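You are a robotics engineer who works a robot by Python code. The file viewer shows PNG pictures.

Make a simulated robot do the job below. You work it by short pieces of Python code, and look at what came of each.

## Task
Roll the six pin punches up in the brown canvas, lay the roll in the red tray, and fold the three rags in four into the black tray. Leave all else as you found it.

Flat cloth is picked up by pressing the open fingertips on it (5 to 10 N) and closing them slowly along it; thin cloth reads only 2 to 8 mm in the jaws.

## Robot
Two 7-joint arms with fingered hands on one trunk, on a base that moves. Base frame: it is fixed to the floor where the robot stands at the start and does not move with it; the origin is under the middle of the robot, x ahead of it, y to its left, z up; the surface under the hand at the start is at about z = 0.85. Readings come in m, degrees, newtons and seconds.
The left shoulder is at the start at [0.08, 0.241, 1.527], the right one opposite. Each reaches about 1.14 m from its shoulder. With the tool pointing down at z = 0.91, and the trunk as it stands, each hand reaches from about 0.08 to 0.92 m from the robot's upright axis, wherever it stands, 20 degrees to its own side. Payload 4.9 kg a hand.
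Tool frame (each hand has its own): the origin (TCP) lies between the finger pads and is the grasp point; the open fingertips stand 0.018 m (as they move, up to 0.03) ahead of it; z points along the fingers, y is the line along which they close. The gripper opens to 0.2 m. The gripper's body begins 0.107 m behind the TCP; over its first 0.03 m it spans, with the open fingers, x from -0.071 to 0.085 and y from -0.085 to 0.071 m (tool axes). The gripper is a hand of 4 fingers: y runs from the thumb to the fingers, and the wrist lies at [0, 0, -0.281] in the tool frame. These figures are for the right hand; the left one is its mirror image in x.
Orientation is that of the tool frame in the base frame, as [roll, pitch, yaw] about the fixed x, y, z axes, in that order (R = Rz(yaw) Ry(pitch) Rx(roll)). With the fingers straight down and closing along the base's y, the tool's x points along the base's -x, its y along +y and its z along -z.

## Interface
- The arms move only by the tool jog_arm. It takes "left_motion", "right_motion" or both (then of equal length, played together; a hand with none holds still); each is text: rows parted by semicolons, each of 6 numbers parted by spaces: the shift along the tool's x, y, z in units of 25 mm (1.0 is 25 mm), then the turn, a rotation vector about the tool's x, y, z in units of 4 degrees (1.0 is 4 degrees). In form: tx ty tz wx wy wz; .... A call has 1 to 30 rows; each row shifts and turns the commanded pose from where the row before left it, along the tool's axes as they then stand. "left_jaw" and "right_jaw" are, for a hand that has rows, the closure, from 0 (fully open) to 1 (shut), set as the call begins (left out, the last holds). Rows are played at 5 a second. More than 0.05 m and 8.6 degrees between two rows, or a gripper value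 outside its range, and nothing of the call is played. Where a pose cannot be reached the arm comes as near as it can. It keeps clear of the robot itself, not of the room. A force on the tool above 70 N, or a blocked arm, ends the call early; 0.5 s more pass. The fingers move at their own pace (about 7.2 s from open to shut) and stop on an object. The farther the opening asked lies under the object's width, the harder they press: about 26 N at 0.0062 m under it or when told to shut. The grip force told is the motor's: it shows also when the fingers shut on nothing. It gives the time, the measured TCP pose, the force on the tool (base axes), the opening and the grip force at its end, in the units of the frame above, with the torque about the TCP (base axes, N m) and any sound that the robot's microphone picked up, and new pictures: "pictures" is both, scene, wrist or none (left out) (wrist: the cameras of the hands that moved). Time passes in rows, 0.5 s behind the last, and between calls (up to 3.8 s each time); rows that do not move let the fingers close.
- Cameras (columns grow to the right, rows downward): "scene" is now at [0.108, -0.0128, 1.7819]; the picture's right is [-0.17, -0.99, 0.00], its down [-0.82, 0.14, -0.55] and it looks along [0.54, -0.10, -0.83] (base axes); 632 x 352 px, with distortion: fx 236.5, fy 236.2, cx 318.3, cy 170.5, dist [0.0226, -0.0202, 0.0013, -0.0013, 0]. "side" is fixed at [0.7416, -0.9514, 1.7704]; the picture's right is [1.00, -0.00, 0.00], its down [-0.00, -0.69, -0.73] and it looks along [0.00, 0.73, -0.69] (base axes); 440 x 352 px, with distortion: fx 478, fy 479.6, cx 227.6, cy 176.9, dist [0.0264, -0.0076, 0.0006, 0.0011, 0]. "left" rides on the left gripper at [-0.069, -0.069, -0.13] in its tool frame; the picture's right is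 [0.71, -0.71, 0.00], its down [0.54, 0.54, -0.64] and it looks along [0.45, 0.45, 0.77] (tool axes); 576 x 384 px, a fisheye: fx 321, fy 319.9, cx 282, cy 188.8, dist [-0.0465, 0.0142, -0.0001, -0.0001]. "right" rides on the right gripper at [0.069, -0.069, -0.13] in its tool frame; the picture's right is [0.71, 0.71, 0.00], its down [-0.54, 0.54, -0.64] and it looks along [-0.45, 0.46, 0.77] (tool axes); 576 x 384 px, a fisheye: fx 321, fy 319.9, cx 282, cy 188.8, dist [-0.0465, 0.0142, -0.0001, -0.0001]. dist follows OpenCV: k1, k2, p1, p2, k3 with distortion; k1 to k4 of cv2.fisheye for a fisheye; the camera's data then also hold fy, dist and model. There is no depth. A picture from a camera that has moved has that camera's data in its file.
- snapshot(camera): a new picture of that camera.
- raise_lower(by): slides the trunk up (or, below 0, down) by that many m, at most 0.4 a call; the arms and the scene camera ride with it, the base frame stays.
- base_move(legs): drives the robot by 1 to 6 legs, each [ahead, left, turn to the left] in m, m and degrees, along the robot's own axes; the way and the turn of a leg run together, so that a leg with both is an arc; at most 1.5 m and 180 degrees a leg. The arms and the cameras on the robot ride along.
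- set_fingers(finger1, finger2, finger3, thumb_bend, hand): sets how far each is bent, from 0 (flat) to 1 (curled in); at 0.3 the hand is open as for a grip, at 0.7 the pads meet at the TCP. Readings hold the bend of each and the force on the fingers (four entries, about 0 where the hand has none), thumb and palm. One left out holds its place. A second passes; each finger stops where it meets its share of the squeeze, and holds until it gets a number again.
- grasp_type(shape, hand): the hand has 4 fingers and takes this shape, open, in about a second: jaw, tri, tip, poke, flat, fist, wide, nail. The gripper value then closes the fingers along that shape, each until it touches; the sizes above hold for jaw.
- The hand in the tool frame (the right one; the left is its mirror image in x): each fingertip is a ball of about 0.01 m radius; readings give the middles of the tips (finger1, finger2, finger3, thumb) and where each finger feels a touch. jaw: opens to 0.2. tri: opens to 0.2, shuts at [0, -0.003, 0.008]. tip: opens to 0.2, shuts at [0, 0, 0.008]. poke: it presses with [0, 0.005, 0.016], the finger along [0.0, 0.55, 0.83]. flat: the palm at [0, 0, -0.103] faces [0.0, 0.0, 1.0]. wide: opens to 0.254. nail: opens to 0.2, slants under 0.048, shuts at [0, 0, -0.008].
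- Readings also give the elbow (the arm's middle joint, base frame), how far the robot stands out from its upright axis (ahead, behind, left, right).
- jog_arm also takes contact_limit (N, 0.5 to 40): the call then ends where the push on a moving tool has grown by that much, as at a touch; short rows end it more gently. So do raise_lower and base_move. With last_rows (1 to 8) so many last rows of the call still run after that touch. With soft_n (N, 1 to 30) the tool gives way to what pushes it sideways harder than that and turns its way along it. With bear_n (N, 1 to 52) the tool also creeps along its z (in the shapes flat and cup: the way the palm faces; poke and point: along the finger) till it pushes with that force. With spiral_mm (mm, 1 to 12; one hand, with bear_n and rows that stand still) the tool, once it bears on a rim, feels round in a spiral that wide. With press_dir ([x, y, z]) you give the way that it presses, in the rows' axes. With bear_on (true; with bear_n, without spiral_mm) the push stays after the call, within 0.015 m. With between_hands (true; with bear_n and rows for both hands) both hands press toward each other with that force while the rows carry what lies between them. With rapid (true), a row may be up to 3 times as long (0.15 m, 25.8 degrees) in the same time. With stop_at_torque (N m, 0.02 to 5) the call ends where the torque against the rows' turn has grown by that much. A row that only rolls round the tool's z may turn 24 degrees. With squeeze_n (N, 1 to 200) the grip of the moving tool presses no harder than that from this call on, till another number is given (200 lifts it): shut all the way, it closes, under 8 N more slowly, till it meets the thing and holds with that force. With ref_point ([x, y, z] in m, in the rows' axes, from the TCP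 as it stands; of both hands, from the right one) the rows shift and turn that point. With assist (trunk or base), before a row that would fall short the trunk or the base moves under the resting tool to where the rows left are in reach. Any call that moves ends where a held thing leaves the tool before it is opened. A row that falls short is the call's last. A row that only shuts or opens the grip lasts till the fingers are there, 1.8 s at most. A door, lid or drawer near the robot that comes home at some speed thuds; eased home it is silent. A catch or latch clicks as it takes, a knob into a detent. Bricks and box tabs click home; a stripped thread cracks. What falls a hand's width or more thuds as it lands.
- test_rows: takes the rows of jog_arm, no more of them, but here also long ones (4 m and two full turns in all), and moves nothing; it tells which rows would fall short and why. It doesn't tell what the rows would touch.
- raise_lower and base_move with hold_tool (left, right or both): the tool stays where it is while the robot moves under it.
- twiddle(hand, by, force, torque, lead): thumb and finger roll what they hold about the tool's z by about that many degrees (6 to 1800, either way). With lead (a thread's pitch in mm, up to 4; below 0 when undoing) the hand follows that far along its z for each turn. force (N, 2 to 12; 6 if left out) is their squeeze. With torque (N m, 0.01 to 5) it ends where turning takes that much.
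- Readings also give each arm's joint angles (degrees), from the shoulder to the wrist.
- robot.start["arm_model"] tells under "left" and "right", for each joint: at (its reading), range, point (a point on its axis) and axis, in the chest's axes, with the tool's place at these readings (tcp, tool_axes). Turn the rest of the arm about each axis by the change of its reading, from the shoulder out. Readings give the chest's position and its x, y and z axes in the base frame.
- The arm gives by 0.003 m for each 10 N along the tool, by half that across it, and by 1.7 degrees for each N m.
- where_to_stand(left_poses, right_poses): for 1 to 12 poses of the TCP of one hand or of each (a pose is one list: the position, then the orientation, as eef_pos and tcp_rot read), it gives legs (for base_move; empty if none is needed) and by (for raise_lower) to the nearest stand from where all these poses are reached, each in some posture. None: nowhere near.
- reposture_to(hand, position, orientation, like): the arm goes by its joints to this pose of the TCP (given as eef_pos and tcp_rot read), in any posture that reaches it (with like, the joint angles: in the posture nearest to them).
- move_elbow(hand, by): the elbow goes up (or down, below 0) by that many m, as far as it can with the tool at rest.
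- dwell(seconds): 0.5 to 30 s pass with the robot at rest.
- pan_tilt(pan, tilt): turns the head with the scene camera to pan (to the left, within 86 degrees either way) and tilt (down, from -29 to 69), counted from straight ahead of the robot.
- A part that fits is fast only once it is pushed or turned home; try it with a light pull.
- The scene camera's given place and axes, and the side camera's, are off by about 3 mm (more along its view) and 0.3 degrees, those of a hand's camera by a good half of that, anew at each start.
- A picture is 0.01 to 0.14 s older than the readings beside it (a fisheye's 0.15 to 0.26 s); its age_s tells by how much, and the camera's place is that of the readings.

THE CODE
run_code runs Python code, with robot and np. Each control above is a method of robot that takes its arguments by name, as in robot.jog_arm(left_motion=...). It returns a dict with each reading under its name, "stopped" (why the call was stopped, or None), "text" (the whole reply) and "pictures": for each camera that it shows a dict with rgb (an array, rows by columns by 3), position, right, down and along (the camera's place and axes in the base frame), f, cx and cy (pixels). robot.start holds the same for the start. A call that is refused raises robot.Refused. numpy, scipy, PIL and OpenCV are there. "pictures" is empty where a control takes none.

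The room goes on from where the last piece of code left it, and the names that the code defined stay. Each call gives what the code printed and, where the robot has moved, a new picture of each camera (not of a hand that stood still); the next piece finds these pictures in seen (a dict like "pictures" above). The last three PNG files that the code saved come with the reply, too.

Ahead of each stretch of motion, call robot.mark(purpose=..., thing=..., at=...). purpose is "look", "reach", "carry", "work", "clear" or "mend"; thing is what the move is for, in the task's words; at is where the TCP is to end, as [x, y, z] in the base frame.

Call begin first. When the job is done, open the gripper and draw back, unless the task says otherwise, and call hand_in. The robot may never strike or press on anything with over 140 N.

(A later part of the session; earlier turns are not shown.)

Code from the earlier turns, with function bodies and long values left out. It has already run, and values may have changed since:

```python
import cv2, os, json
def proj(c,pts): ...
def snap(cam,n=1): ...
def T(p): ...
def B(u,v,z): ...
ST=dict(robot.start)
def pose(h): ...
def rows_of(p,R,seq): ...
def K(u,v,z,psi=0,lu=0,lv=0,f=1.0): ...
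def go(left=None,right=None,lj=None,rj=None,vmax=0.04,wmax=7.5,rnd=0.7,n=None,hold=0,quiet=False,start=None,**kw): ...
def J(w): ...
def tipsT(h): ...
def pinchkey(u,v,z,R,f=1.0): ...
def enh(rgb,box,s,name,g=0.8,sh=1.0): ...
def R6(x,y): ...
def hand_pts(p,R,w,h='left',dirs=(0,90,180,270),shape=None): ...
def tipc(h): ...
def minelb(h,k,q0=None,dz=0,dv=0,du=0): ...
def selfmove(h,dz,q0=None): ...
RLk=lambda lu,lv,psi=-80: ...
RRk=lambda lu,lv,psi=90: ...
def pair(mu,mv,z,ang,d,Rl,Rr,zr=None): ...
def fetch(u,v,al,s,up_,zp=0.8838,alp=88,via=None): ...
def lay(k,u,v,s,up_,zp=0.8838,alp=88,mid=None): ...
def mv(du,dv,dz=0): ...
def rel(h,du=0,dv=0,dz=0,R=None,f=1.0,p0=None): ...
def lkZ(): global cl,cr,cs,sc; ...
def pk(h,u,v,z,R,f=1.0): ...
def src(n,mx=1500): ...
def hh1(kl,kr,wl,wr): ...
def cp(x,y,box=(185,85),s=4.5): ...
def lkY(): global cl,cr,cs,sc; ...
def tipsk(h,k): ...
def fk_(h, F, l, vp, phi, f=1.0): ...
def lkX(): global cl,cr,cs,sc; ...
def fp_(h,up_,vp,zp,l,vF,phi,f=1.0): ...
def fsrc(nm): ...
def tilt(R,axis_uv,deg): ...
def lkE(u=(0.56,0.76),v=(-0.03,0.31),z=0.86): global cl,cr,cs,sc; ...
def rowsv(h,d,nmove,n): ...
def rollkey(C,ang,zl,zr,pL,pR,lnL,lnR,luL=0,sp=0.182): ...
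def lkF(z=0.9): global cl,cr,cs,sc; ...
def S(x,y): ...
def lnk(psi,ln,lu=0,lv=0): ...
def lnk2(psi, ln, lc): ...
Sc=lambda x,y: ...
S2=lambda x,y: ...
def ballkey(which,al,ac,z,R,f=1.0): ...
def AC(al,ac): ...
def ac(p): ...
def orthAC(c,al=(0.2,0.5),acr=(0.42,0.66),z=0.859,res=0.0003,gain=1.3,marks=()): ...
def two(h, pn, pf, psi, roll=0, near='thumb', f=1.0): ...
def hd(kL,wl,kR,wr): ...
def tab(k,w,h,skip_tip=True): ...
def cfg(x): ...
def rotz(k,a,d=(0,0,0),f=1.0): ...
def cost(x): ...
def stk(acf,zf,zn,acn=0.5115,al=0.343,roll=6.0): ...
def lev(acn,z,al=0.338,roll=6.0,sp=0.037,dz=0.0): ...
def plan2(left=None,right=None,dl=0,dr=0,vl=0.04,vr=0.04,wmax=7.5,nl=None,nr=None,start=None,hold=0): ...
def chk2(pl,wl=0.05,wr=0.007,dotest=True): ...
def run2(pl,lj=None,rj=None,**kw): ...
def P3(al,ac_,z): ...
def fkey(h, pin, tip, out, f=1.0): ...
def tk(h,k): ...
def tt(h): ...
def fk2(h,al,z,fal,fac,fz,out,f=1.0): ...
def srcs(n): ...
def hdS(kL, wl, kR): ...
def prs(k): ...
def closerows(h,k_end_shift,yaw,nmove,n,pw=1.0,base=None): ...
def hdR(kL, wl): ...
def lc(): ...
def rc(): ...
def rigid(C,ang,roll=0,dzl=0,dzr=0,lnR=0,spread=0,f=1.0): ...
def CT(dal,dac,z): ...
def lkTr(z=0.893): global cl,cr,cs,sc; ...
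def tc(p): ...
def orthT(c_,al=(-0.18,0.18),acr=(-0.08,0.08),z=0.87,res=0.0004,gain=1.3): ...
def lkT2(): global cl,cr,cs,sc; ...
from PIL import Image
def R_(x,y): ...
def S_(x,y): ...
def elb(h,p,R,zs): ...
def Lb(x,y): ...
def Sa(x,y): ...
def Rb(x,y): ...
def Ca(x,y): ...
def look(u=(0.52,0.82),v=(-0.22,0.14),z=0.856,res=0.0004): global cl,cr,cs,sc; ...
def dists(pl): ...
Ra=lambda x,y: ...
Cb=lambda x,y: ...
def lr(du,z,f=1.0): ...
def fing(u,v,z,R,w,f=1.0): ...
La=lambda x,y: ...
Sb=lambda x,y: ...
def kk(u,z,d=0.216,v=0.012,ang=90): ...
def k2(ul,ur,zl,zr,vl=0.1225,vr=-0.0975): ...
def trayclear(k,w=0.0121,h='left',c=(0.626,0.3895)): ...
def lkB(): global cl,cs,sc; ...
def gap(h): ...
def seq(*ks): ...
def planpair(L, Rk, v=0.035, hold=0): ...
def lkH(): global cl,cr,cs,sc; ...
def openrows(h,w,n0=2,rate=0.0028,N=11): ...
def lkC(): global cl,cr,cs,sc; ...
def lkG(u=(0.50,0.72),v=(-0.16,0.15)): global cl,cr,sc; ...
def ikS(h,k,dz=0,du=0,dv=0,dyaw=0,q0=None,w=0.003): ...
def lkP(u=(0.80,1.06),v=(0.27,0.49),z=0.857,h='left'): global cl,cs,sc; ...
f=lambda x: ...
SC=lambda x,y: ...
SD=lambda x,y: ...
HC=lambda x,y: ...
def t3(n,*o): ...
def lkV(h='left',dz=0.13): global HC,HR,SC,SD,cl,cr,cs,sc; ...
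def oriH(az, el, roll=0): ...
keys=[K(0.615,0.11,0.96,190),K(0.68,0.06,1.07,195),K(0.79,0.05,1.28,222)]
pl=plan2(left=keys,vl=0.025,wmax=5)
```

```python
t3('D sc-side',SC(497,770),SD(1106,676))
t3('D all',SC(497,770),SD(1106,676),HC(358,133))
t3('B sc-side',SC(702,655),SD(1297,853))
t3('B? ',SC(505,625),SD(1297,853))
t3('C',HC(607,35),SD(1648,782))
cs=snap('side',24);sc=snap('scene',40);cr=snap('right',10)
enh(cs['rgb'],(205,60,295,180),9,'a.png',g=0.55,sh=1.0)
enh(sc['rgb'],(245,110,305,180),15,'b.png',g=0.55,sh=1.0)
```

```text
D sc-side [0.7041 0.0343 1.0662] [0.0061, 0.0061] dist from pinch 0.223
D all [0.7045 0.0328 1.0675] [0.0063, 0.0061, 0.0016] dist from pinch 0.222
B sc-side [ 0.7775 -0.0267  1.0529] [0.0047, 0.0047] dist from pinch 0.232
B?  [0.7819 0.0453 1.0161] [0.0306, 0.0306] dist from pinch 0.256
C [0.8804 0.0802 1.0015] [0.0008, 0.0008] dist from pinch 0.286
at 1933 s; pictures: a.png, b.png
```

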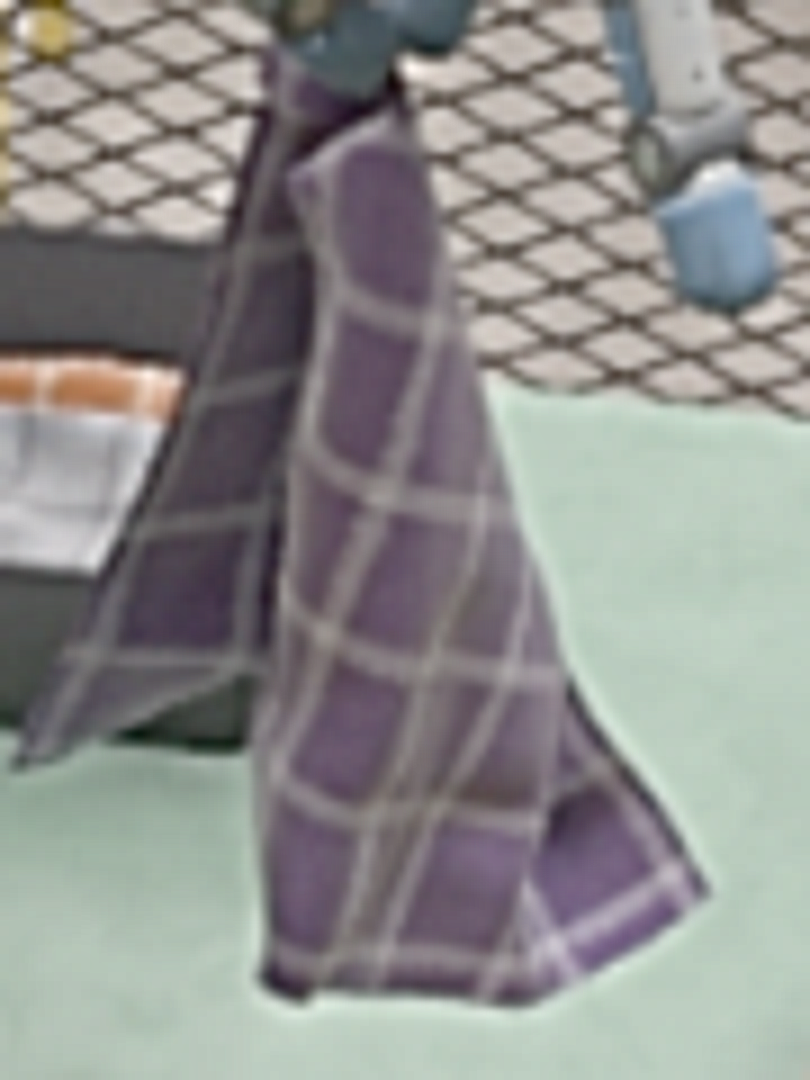

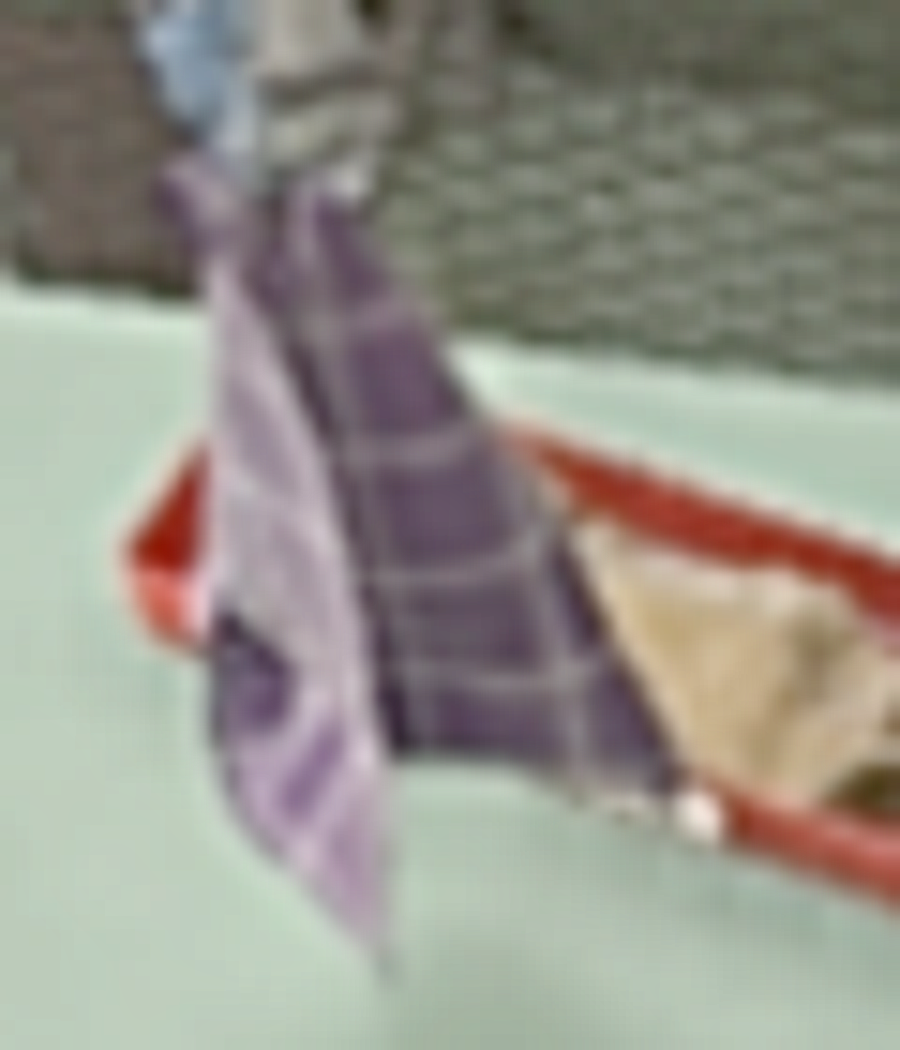

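```python
cl=snap('left',16)
enh(cl['rgb'],(190,0,350,170),7,'a.png',g=0.7,sh=1.0)
enh(cs['rgb'],(200,100,245,155),20,'b.png',g=0.5,sh=1.0)
enh(sc['rgb'],(252,135,282,180),24,'c.png',g=0.7,sh=1.0)
```

```text
at 1933 s; pictures: a.png, b.png, c.png
```

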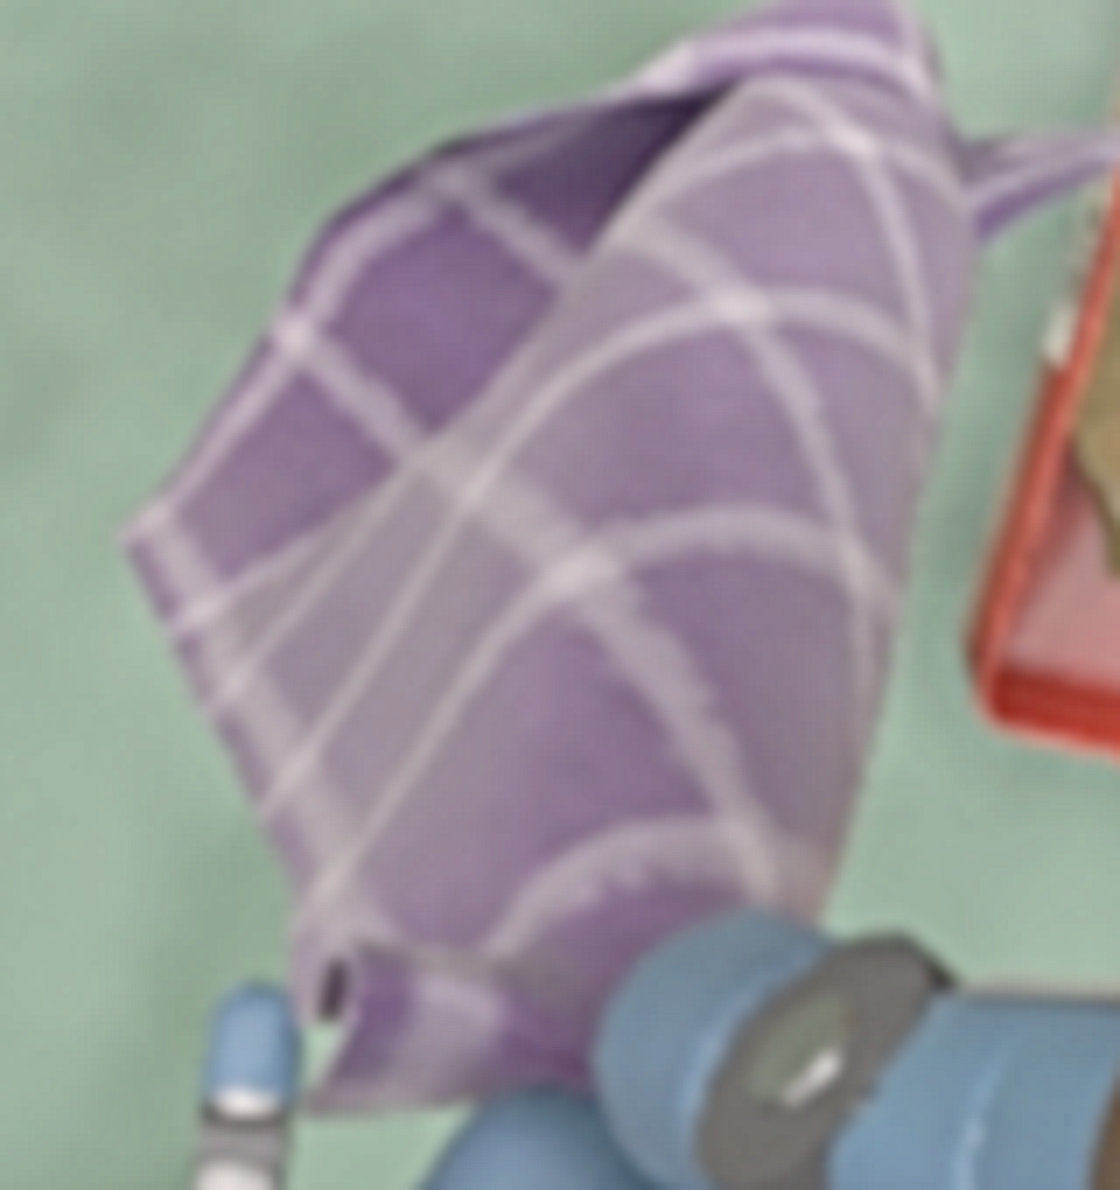

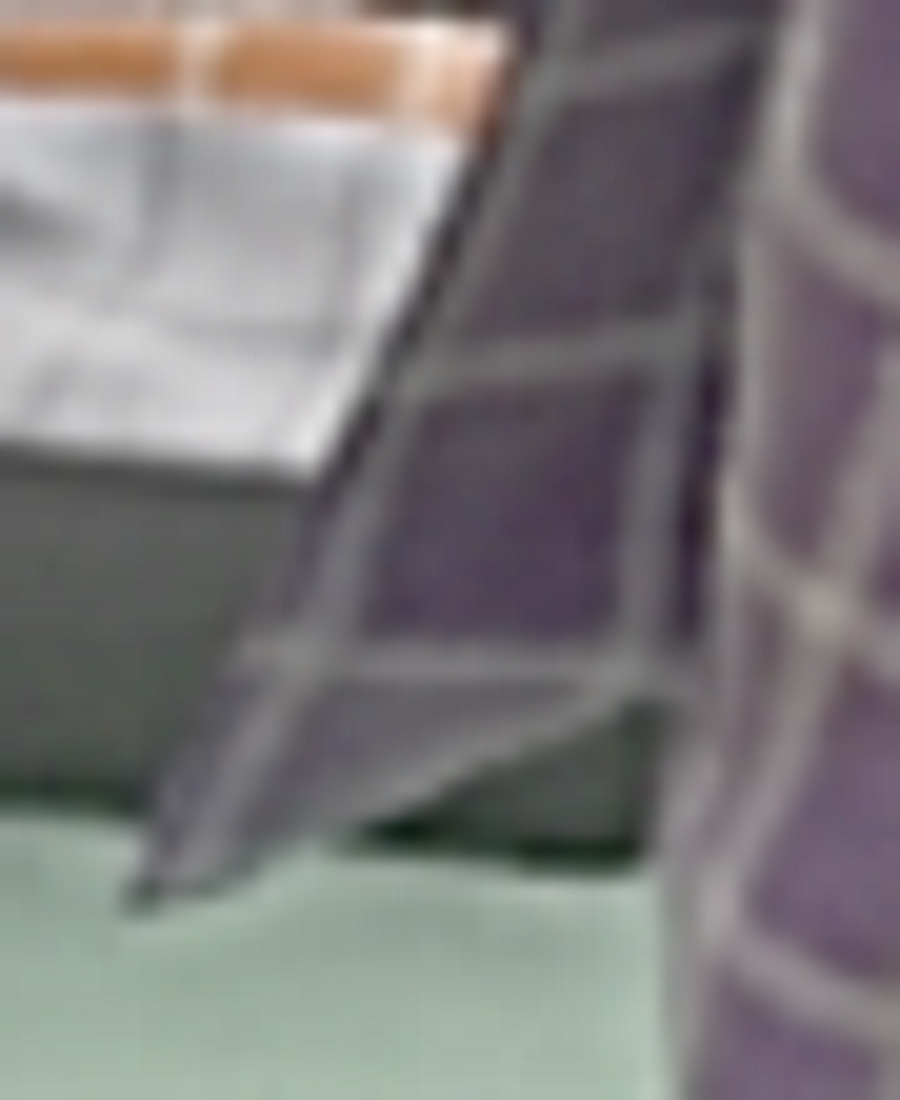

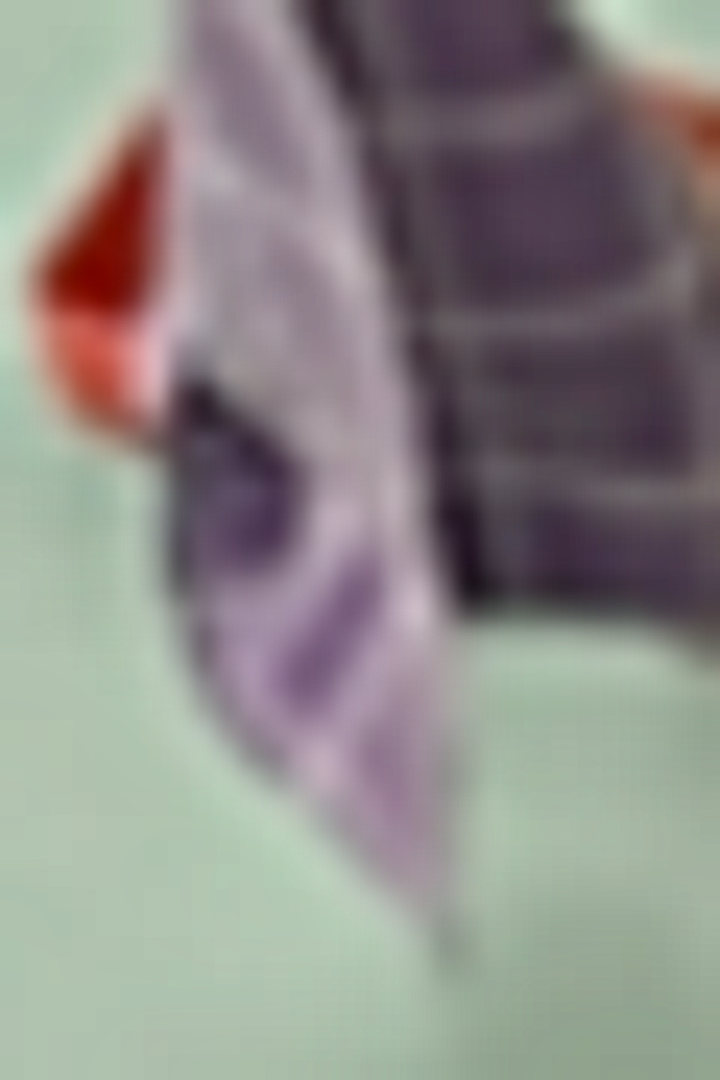

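```python
Hh=lambda x,y:(cl,190+x/7-0.5,y/7-0.5);Ss=lambda x,y:(cs,200+x/20-0.5,100+y/20-0.5);Cc=lambda x,y:(sc,252+x/24-0.5,135+y/24-0.5)
t3('D',Hh(122,542),Ss(130,912))
t3('(5,1)',Hh(200,613),Ss(312,660))
t3('(4,1)',Hh(235,688),Ss(410,385))
t3('(3,1)',Hh(295,775),Ss(535,85))
t3('(5,2)',Hh(415,455),Ss(640,672))
t3('(4,2)',Hh(478,490),Ss(672,340))
t3('(6,2)',Hh(293,337),Cc(320,765))
t3('D h-sc',Hh(122,542),Cc(455,965))
t3('(5,1) h-sc',Hh(200,613),Cc(412,605))
t3('(6,2) h-side',Hh(293,337),Ss(530,735))
```

```text
D [0.7016 0.0295 1.0621] [0.0016, 0.0016] dist from pinch 0.228
(5,1) [0.723  0.0302 1.1016] [0.0008, 0.0008] dist from pinch 0.184
(4,1) [0.7344 0.033  1.1391] [0.0011, 0.0011] dist from pinch 0.145
(3,1) [0.748  0.0373 1.1774] [0.0014, 0.0014] dist from pinch 0.104
(5,2) [0.7566 0.0488 1.0904] [0.0, 0.0] dist from pinch 0.184
(4,2) [0.764  0.0555 1.1322] [0.0051, 0.0051] dist from pinch 0.142
(6,2) [0.7376 0.0656 1.0749] [0.0003, 0.0003] dist from pinch 0.204
D h-sc [0.7055 0.0345 1.0734] [0.0013, 0.0013] dist from pinch 0.216
(5,1) h-sc [0.7312 0.0402 1.1308] [0.0012, 0.0012] dist from pinch 0.153
(6,2) h-side [0.7389 0.0638 1.0677] [0.0022, 0.0022] dist from pinch 0.211
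at 1933 s; pictures: none, as the robot has not moved
```

```python
PD=np.array([0.7225,0.040,1.077])
Rt=oriH(41,12)
kD=pinchkey(*PD,Rt)
pre=(kD[0]-Rt.apply([0,0,0.075]),Rt,0.8)
mid=(B(0.635,-0.13,1.06),oriH(55,35),1)
pl=plan2(right=[mid,pre],vr=0.035,wmax=7)
chk2(pl,0.007,0.04)
Ah=np.array([0.785,0.05,1.26])
ends=np.array([[0.702,0.03,1.064],[0.738,0.065,1.07],[0.78,0.11,1.04],[0.88,0.08,1.0],[0.82,-0.01,1.03],[0.7775,-0.027,1.053],[0.78,0.03,1.05]])
CP=np.vstack([Ah+(e-Ah)*s for e in ends for s in np.linspace(0,1,15)])
def dcl(k,w,h='right'):
    P,r=hand_pts(k[0],k[1],w,h);return (np.linalg.norm(P[:,None]-CP[None],axis=2)-r[:,None]).min()
print([int(dcl(k,0.04)*1000) for k in pl['right'][1]],int(dcl(kD,0.04)*1000),hd(pose('left'),0.007,kD,0.04))
q=ST['right_joint angles']
for k in pl['right'][1]+[kD]:
    q,e1,e2,el_=ikS('right',k,q0=q);print(q,e1,e2,el_)
```

```text
hand-hand [223, 235, 251, 237, 216, 197, 181, 168, 156, 145, 132, 118, 105, 95, 89, 86]
right black,red,table,lf,bf [307.  186.8  86.  532.  381.1] [15  0 10 15  0]
   elbow v -0.731 -0.603 q [  88.   29. -148.  120.  -53.  -44.  -19.]
every row is in reach
[120, 106, 94, 89, 91, 95, 101, 106, 112, 115, 112, 105, 85, 67, 56, 53] 21 0.048570236688386254
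[  52.   74. -125.  120.   56.  -68.  -72.] 0.0 0.0 [ 0.6763 -0.6423  1.4246]
[  55.   73. -125.  122.   51.  -66.  -69.] 0.0 0.0 [ 0.6616 -0.6597  1.4137]
[  58.   71. -125.  125.   46.  -64.  -66.] 0.0 0.0 [ 0.6431 -0.678   1.4004]
[  62.   69. -126.  128.   39.  -62.  -63.] 0.0 0.0 [ 0.6208 -0.6948  1.3829]
[  66.   66. -127.  130.   33.  -60.  -60.] 0.0 0.0 [ 0.5959 -0.7088  1.3633]
[  70.   63. -129.  132.   26.  -58.  -58.] 0.0 0.0 [ 0.5673 -0.7199  1.341 ]
[  75.   60. -132.  133.   18.  -55.  -56.] 0.0 0.0 [ 0.5355 -0.7274  1.3172]
[  79.   56. -135.  134.   11.  -52.  -54.] 0.0 0.0 [ 0.5017 -0.731   1.2937]
[  84.   52. -138.  134.    3.  -49.  -52.] 0.0 0.0 [ 0.466  -0.7302  1.2705]
[  89.   48. -142.  133.   -4.  -45.  -50.] 0.0 0.0 [ 0.4318 -0.722   1.2468]
[  93.   44. -145.  132.  -12.  -43.  -48.] 0.0 0.0 [ 0.4017 -0.7031  1.221 ]
[  94.   40. -147.  130.  -21.  -42.  -43.] 0.0 0.0 [ 0.3898 -0.681   1.202 ]
[  90.   38. -147.  127.  -33.  -44.  -33.] 0.0 0.0 [ 0.4029 -0.6613  1.1926]
[  87.   35. -147.  124.  -42.  -45.  -25.] 0.0 0.0 [ 0.4051 -0.6372  1.1797]
[  86.   31. -147.  121.  -50.  -45.  -20.] 0.0 0.0 [ 0.4007 -0.615   1.1678]
[  86.   30. -147.  120.  -53.  -45.  -18.] 0.0 0.0 [ 0.3974 -0.6043  1.1624]
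[  82.   21. -135.  111.  -48.  -38.  -25.] 0.0 0.0 [ 0.3916 -0.5431  1.1407]
at 1933 s; pictures: scene, side
```

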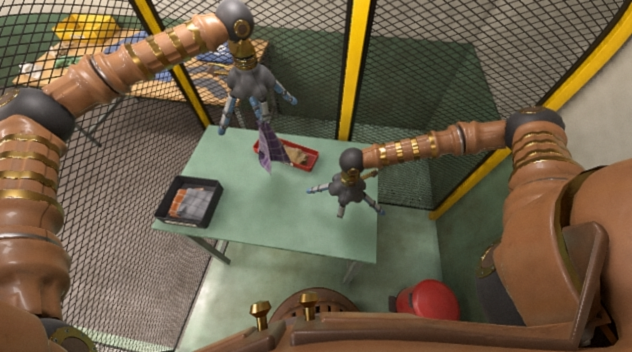

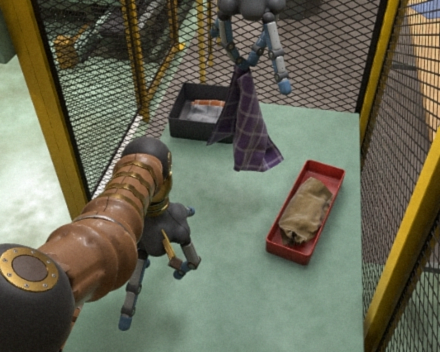

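```python
pre=(kD[0]-Rt.apply([0,0,0.06]),Rt,0.8)
mid=(B(0.668,-0.115,1.07),oriH(50,38),1)
pl=plan2(right=[mid,pre],vr=0.035,wmax=7)
chk2(pl,0.007,0.04)
dc=[int(dcl(k,0.04)*1000) for k in pl['right'][1]];print(dc)
if min(dc)>25:
    robot.mark(purpose='reach',thing='purple rag',at=list(kD[0]))
    r=run2(pl,rj=J(0.04))
    lkV()
    print(tipsT('right'))
    im=enh(cr['rgb'],(100,0,500,330),3.6,None,g=0.6,sh=0.8).copy()
    for q,col in((PD,(255,255,0)),((0.702,0.030,1.064),(0,255,255))):
        x,y=proj(cr,B(*q))[0];cv2.circle(im,(int((x+0.5-100)*3.6),int((y+0.5)*3.6)),8,col,2)
    Image.fromarray(im).save('c.png')
```

```text
hand-hand [221, 230, 241, 229, 204, 182, 161, 143, 127, 114, 102, 91, 84, 79, 78, 78]
right black,red,table,lf,bf [297.2 185.3  89.5 522.3 379.9] [15  0 14 15  0]
   elbow v -0.707 -0.588 q [  92.   26. -148.  118.  -51.  -41.  -23.]
every row is in reach
[118, 100, 84, 74, 72, 72, 74, 77, 81, 84, 83, 79, 62, 48, 41, 40]
t 1937.1 stopped None
right uvz [ 0.6715 -0.0041  1.0913] psi,lu,lv [131.1 -58.8 -51.3] F [0.7, -3.5, -1.7] w 0.0413 grip 0.1 ff [0.0, 0.1, 0.0, 0.0, 0.1, 0.1] 
    elbow [ 0.4302 -0.5997  1.168 ] q [77.9, 31.5, -142.0, 119.0, -52.6, -48.6, -14.9]
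    err right [-0.0008 -0.0005  0.0002] 0.1 rows 16
    ['stops so far: 1']
[array([ 0.6388, -0.0314,  0.9508]), array([0.6571, 0.024 , 1.0896]), array([0.6857, 0.007 , 1.2366]), array([ 0.6973, -0.0219,  1.0895])]
at 1937 s; pictures: scene, right, side, a.png, b.png, c.png
```

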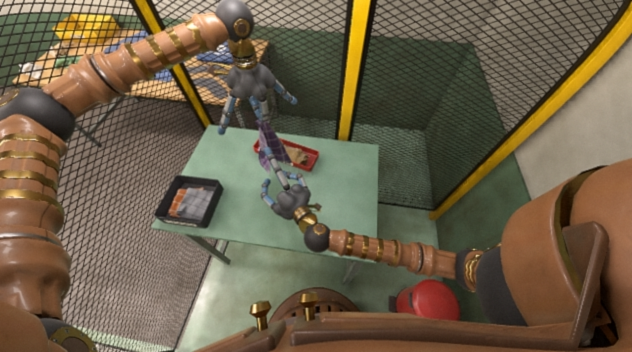

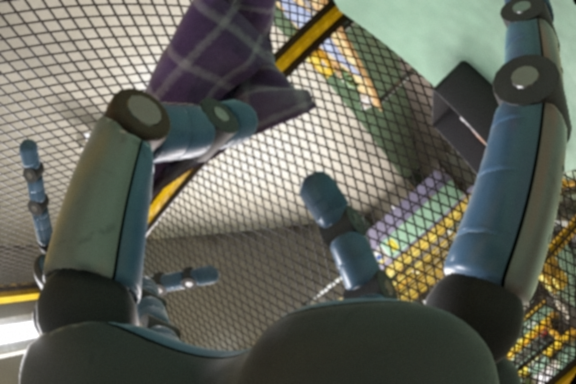

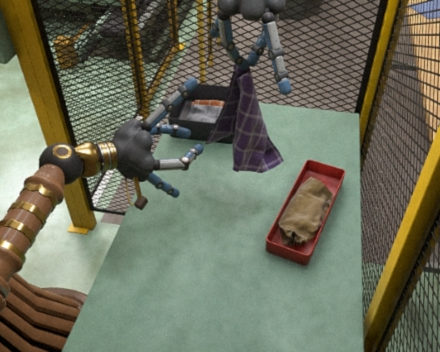

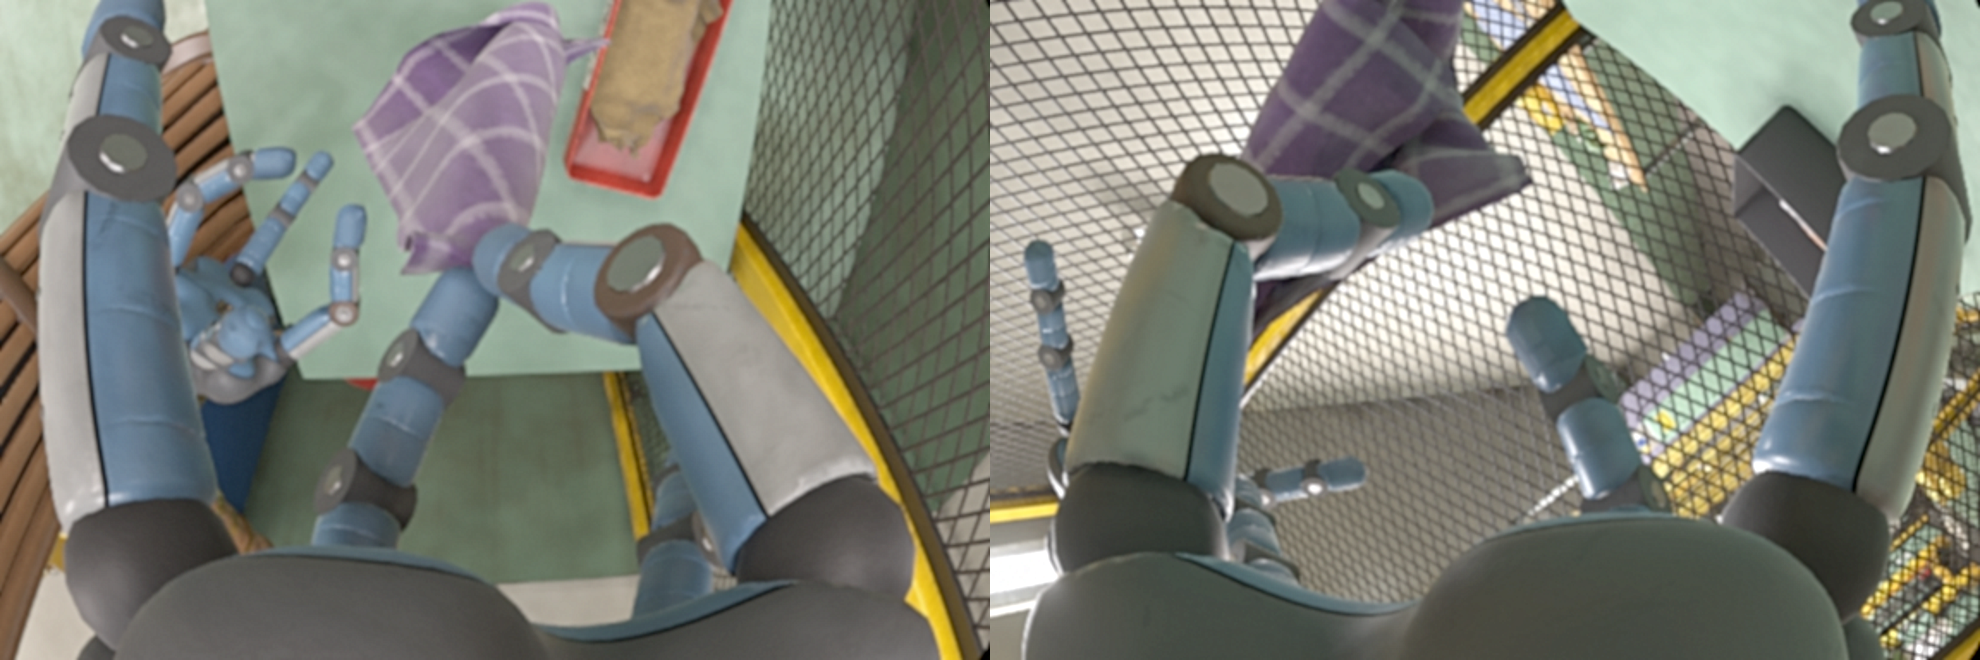

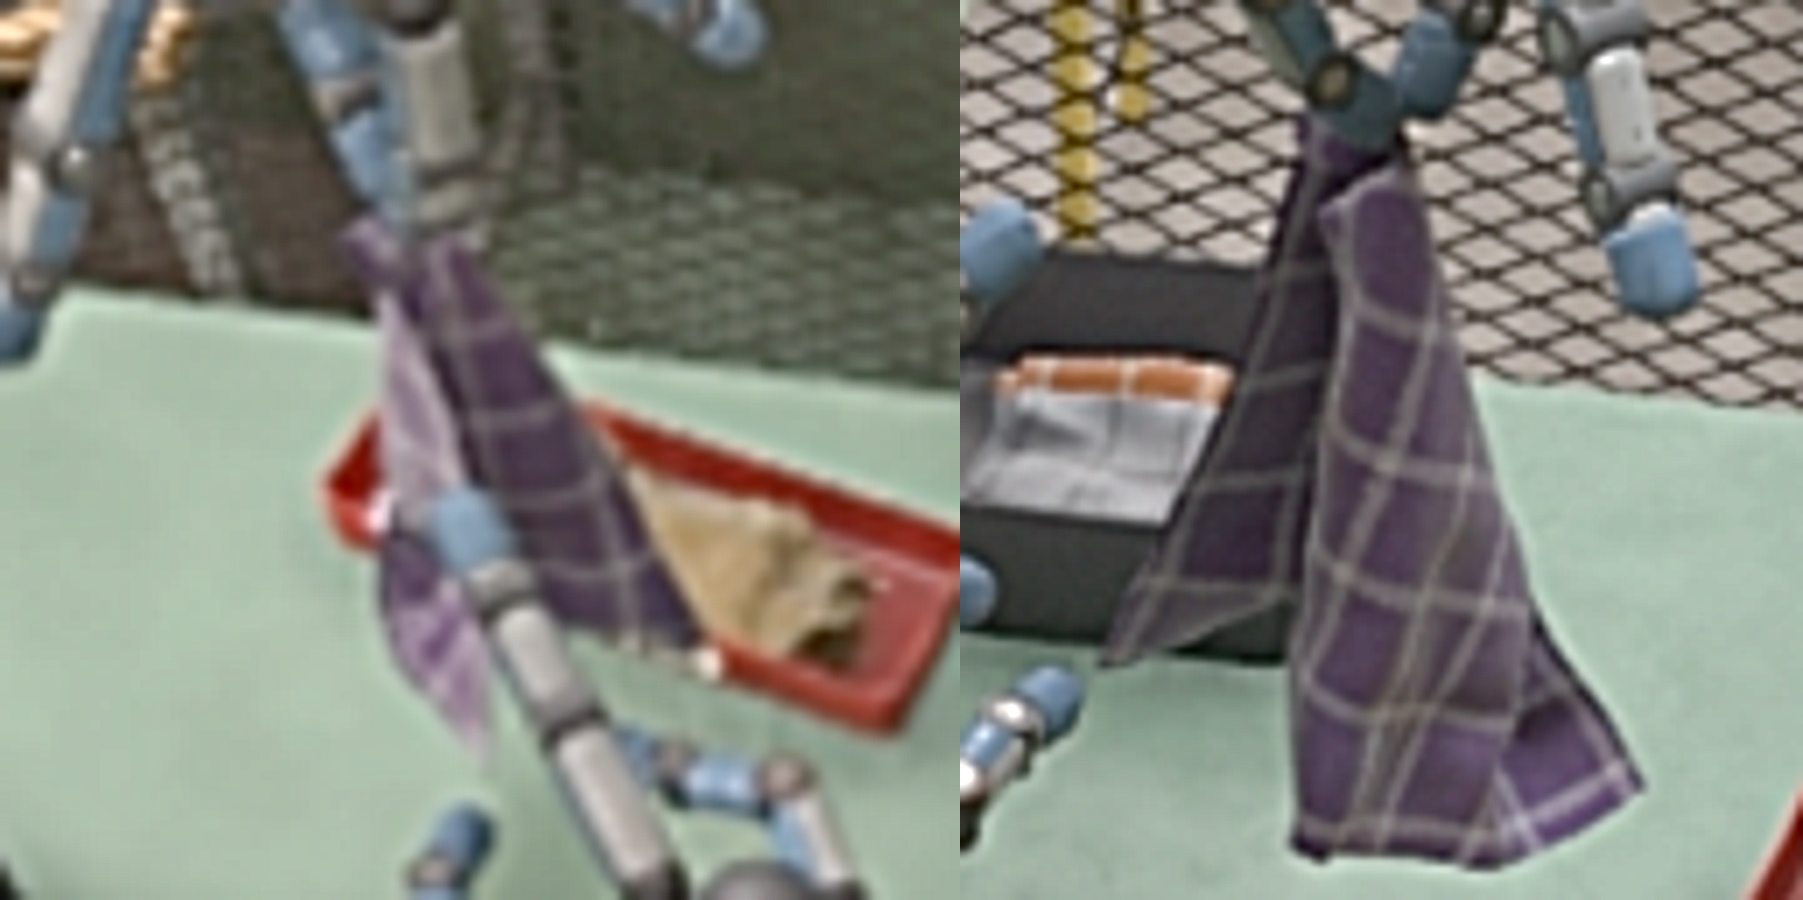

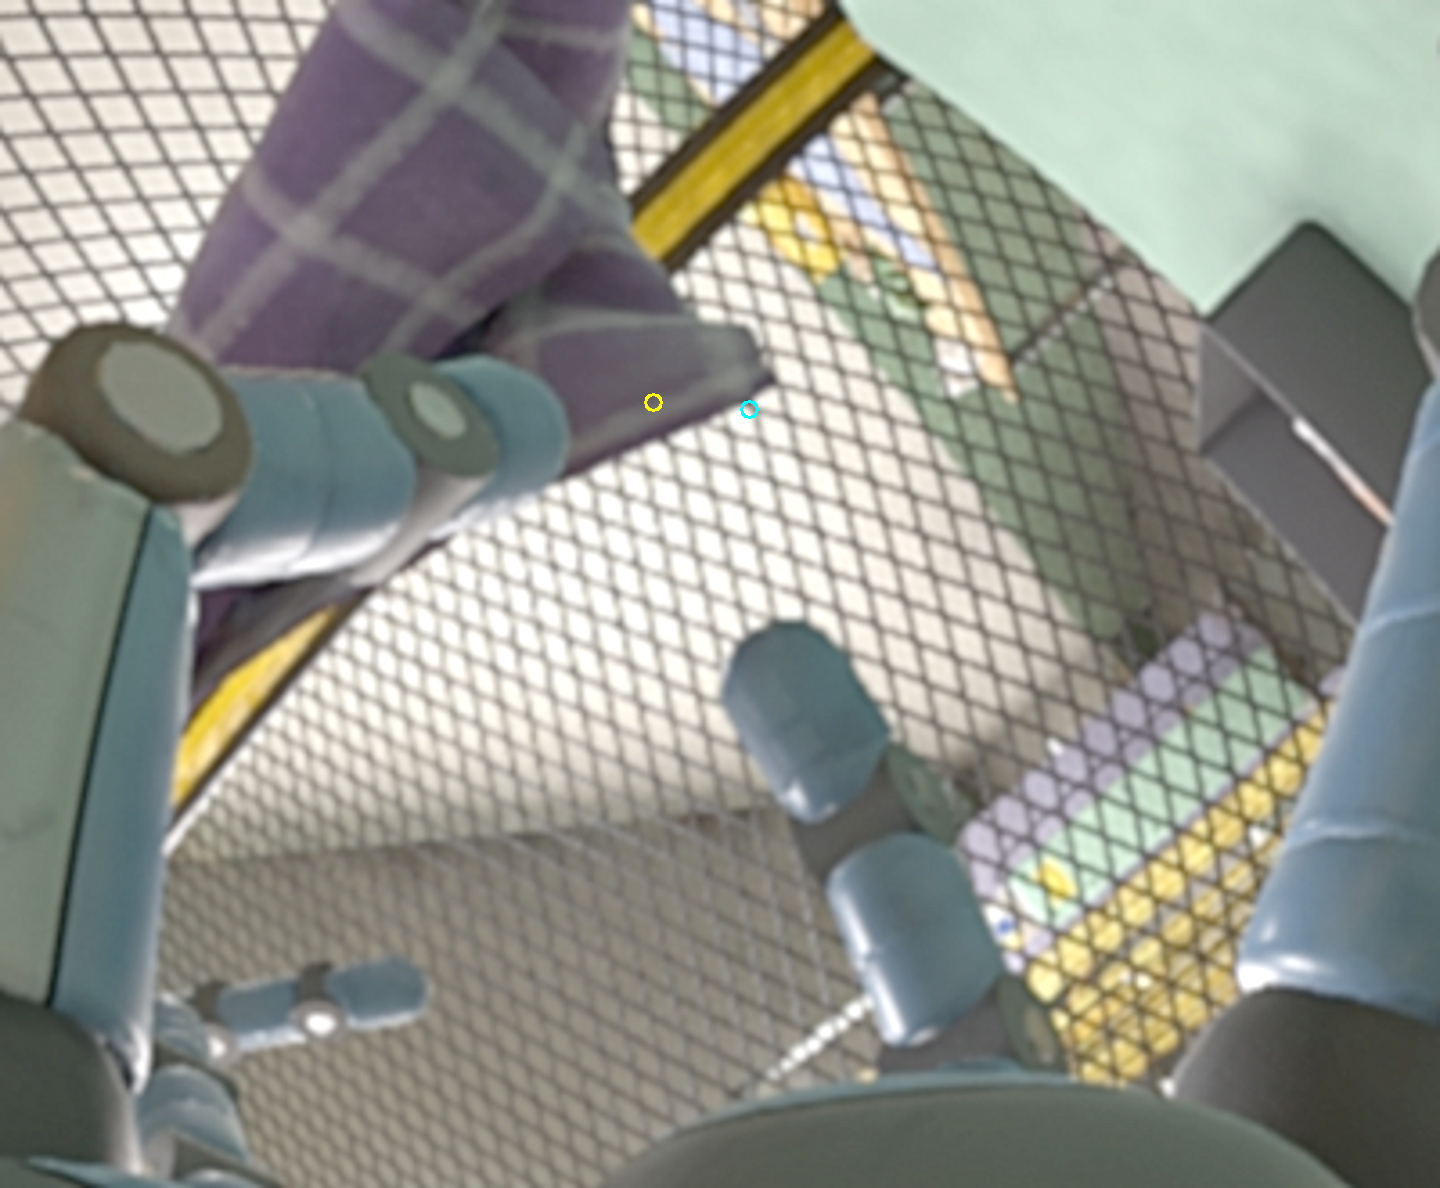

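```python
Rr_=lambda x,y:(cr,100+x/3.6-0.5,y/3.6-0.5)
t3('D',Rr_(778,380),HC(354,128))
t3('D3',Rr_(778,380),HC(354,128),SD(1098,664))
t3('(6,2)',Rr_(535,328),HC(396,81))
t3('(6,1)',Rr_(735,375),HC(362,124))
print('right tips seen by left cam',proj(cl,B(0.6571,0.024,1.0896))*1.72,proj(cl,B(0.6973,-0.0219,1.0895))*1.72)
enh(cl['rgb'],(130,0,350,170),7,'a.png',g=0.7,sh=1.0)
im=np.array(Image.open('a.png')).copy()
for q in ((0.6571,0.024,1.0896),(0.6973,-0.0219,1.0895),PD):
    x,y=proj(cl,B(*q))[0];cv2.circle(im,(int((x+0.5-130)*7),int((y+0.5)*7)),8,(255,255,0),2)
Image.fromarray(im).save('a.png')
```

```text
D [0.7015 0.0319 1.0569] [0.0015, 0.0015] dist from pinch 0.233
D3 [0.7004 0.034  1.0601] [0.0047, 0.0006, 0.0052] dist from pinch 0.23
(6,2) [0.7506 0.0601 1.0863] [0.0163, 0.0163] dist from pinch 0.19
(6,1) [0.7093 0.0355 1.062 ] [0.0022, 0.0022] dist from pinch 0.225
right tips seen by left cam [[282.49804713 163.77105036]] [[351.82239001 218.61940647]]
at 1937 s; pictures: a.png
```

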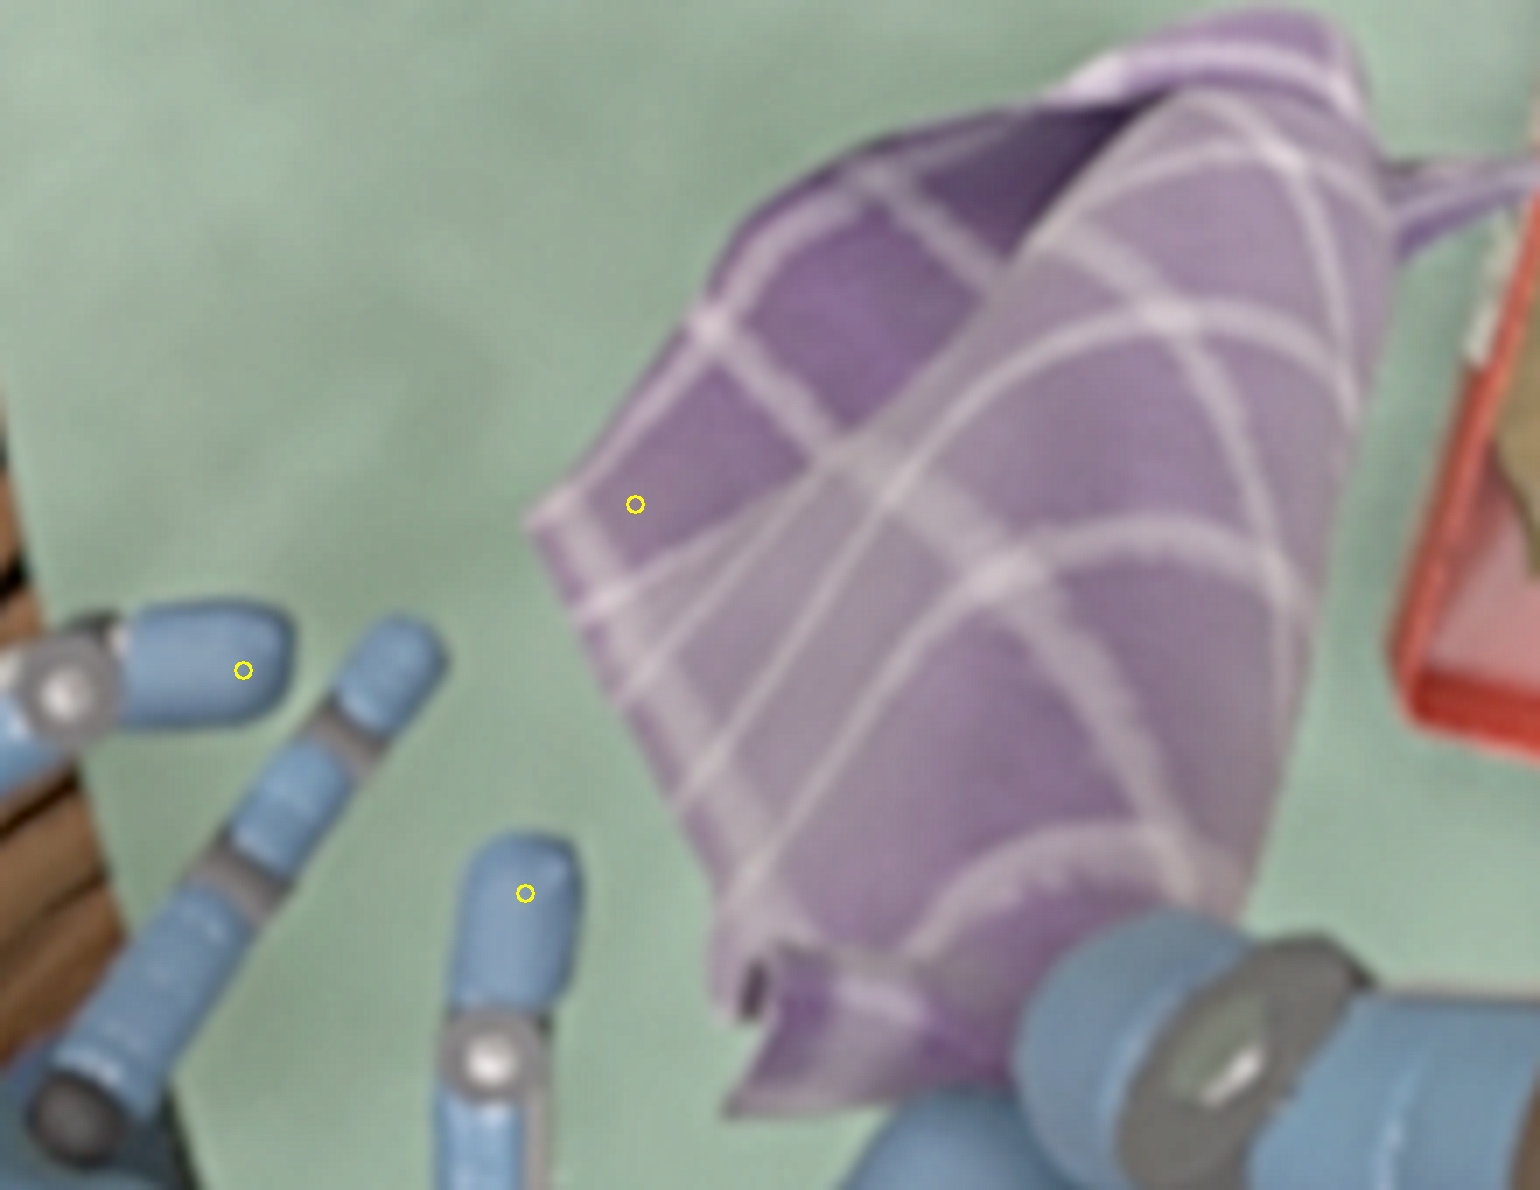

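```python
PD=np.array([0.727,0.0435,1.083]);kD=pinchkey(*PD,Rt)
robot.mark(purpose='reach',thing='purple rag',at=list(kD[0]))
r=go(right=[kD],vmax=0.015,hold=1)
print(tipsT('right'))
cl=snap('left',10);cr=snap('right',10)
a=enh(cl['rgb'],(150,0,350,190),4.8,None,g=0.7,sh=1.0);b=enh(cr['rgb'],(150,0,400,238),3.835,None,g=0.55,sh=1.0)
H=min(a.shape[0],b.shape[0]);Image.fromarray(np.hstack([a[:H],b[:H]])).save('a.png')
```

```text
t 1939.1 stopped None
right uvz [0.7215 0.0381 1.0849] psi,lu,lv [131.  -58.9 -51.2] F [1.8, -1.3, -1.7] w 0.0413 grip 0.0 ff [0.0, 0.0, 0.0, 0.0, 0.0, 0.0] 
    elbow [ 0.4273 -0.5505  1.15  ] q [72.3, 25.2, -130.0, 111.8, -47.7, -42.4, -20.7]
    err right [ 0.0004 -0.0002  0.0002] 0.0 rows 8
    ["right joints allow a turn about the tool's z of: [210.0, -210.0]", 'stops so far: 1']
[array([0.6889, 0.0108, 0.9444]), array([0.7073, 0.0663, 1.0832]), array([0.7357, 0.0493, 1.2302]), array([0.7473, 0.0203, 1.0831])]
at 1939 s; pictures: scene, right, side, a.png
```

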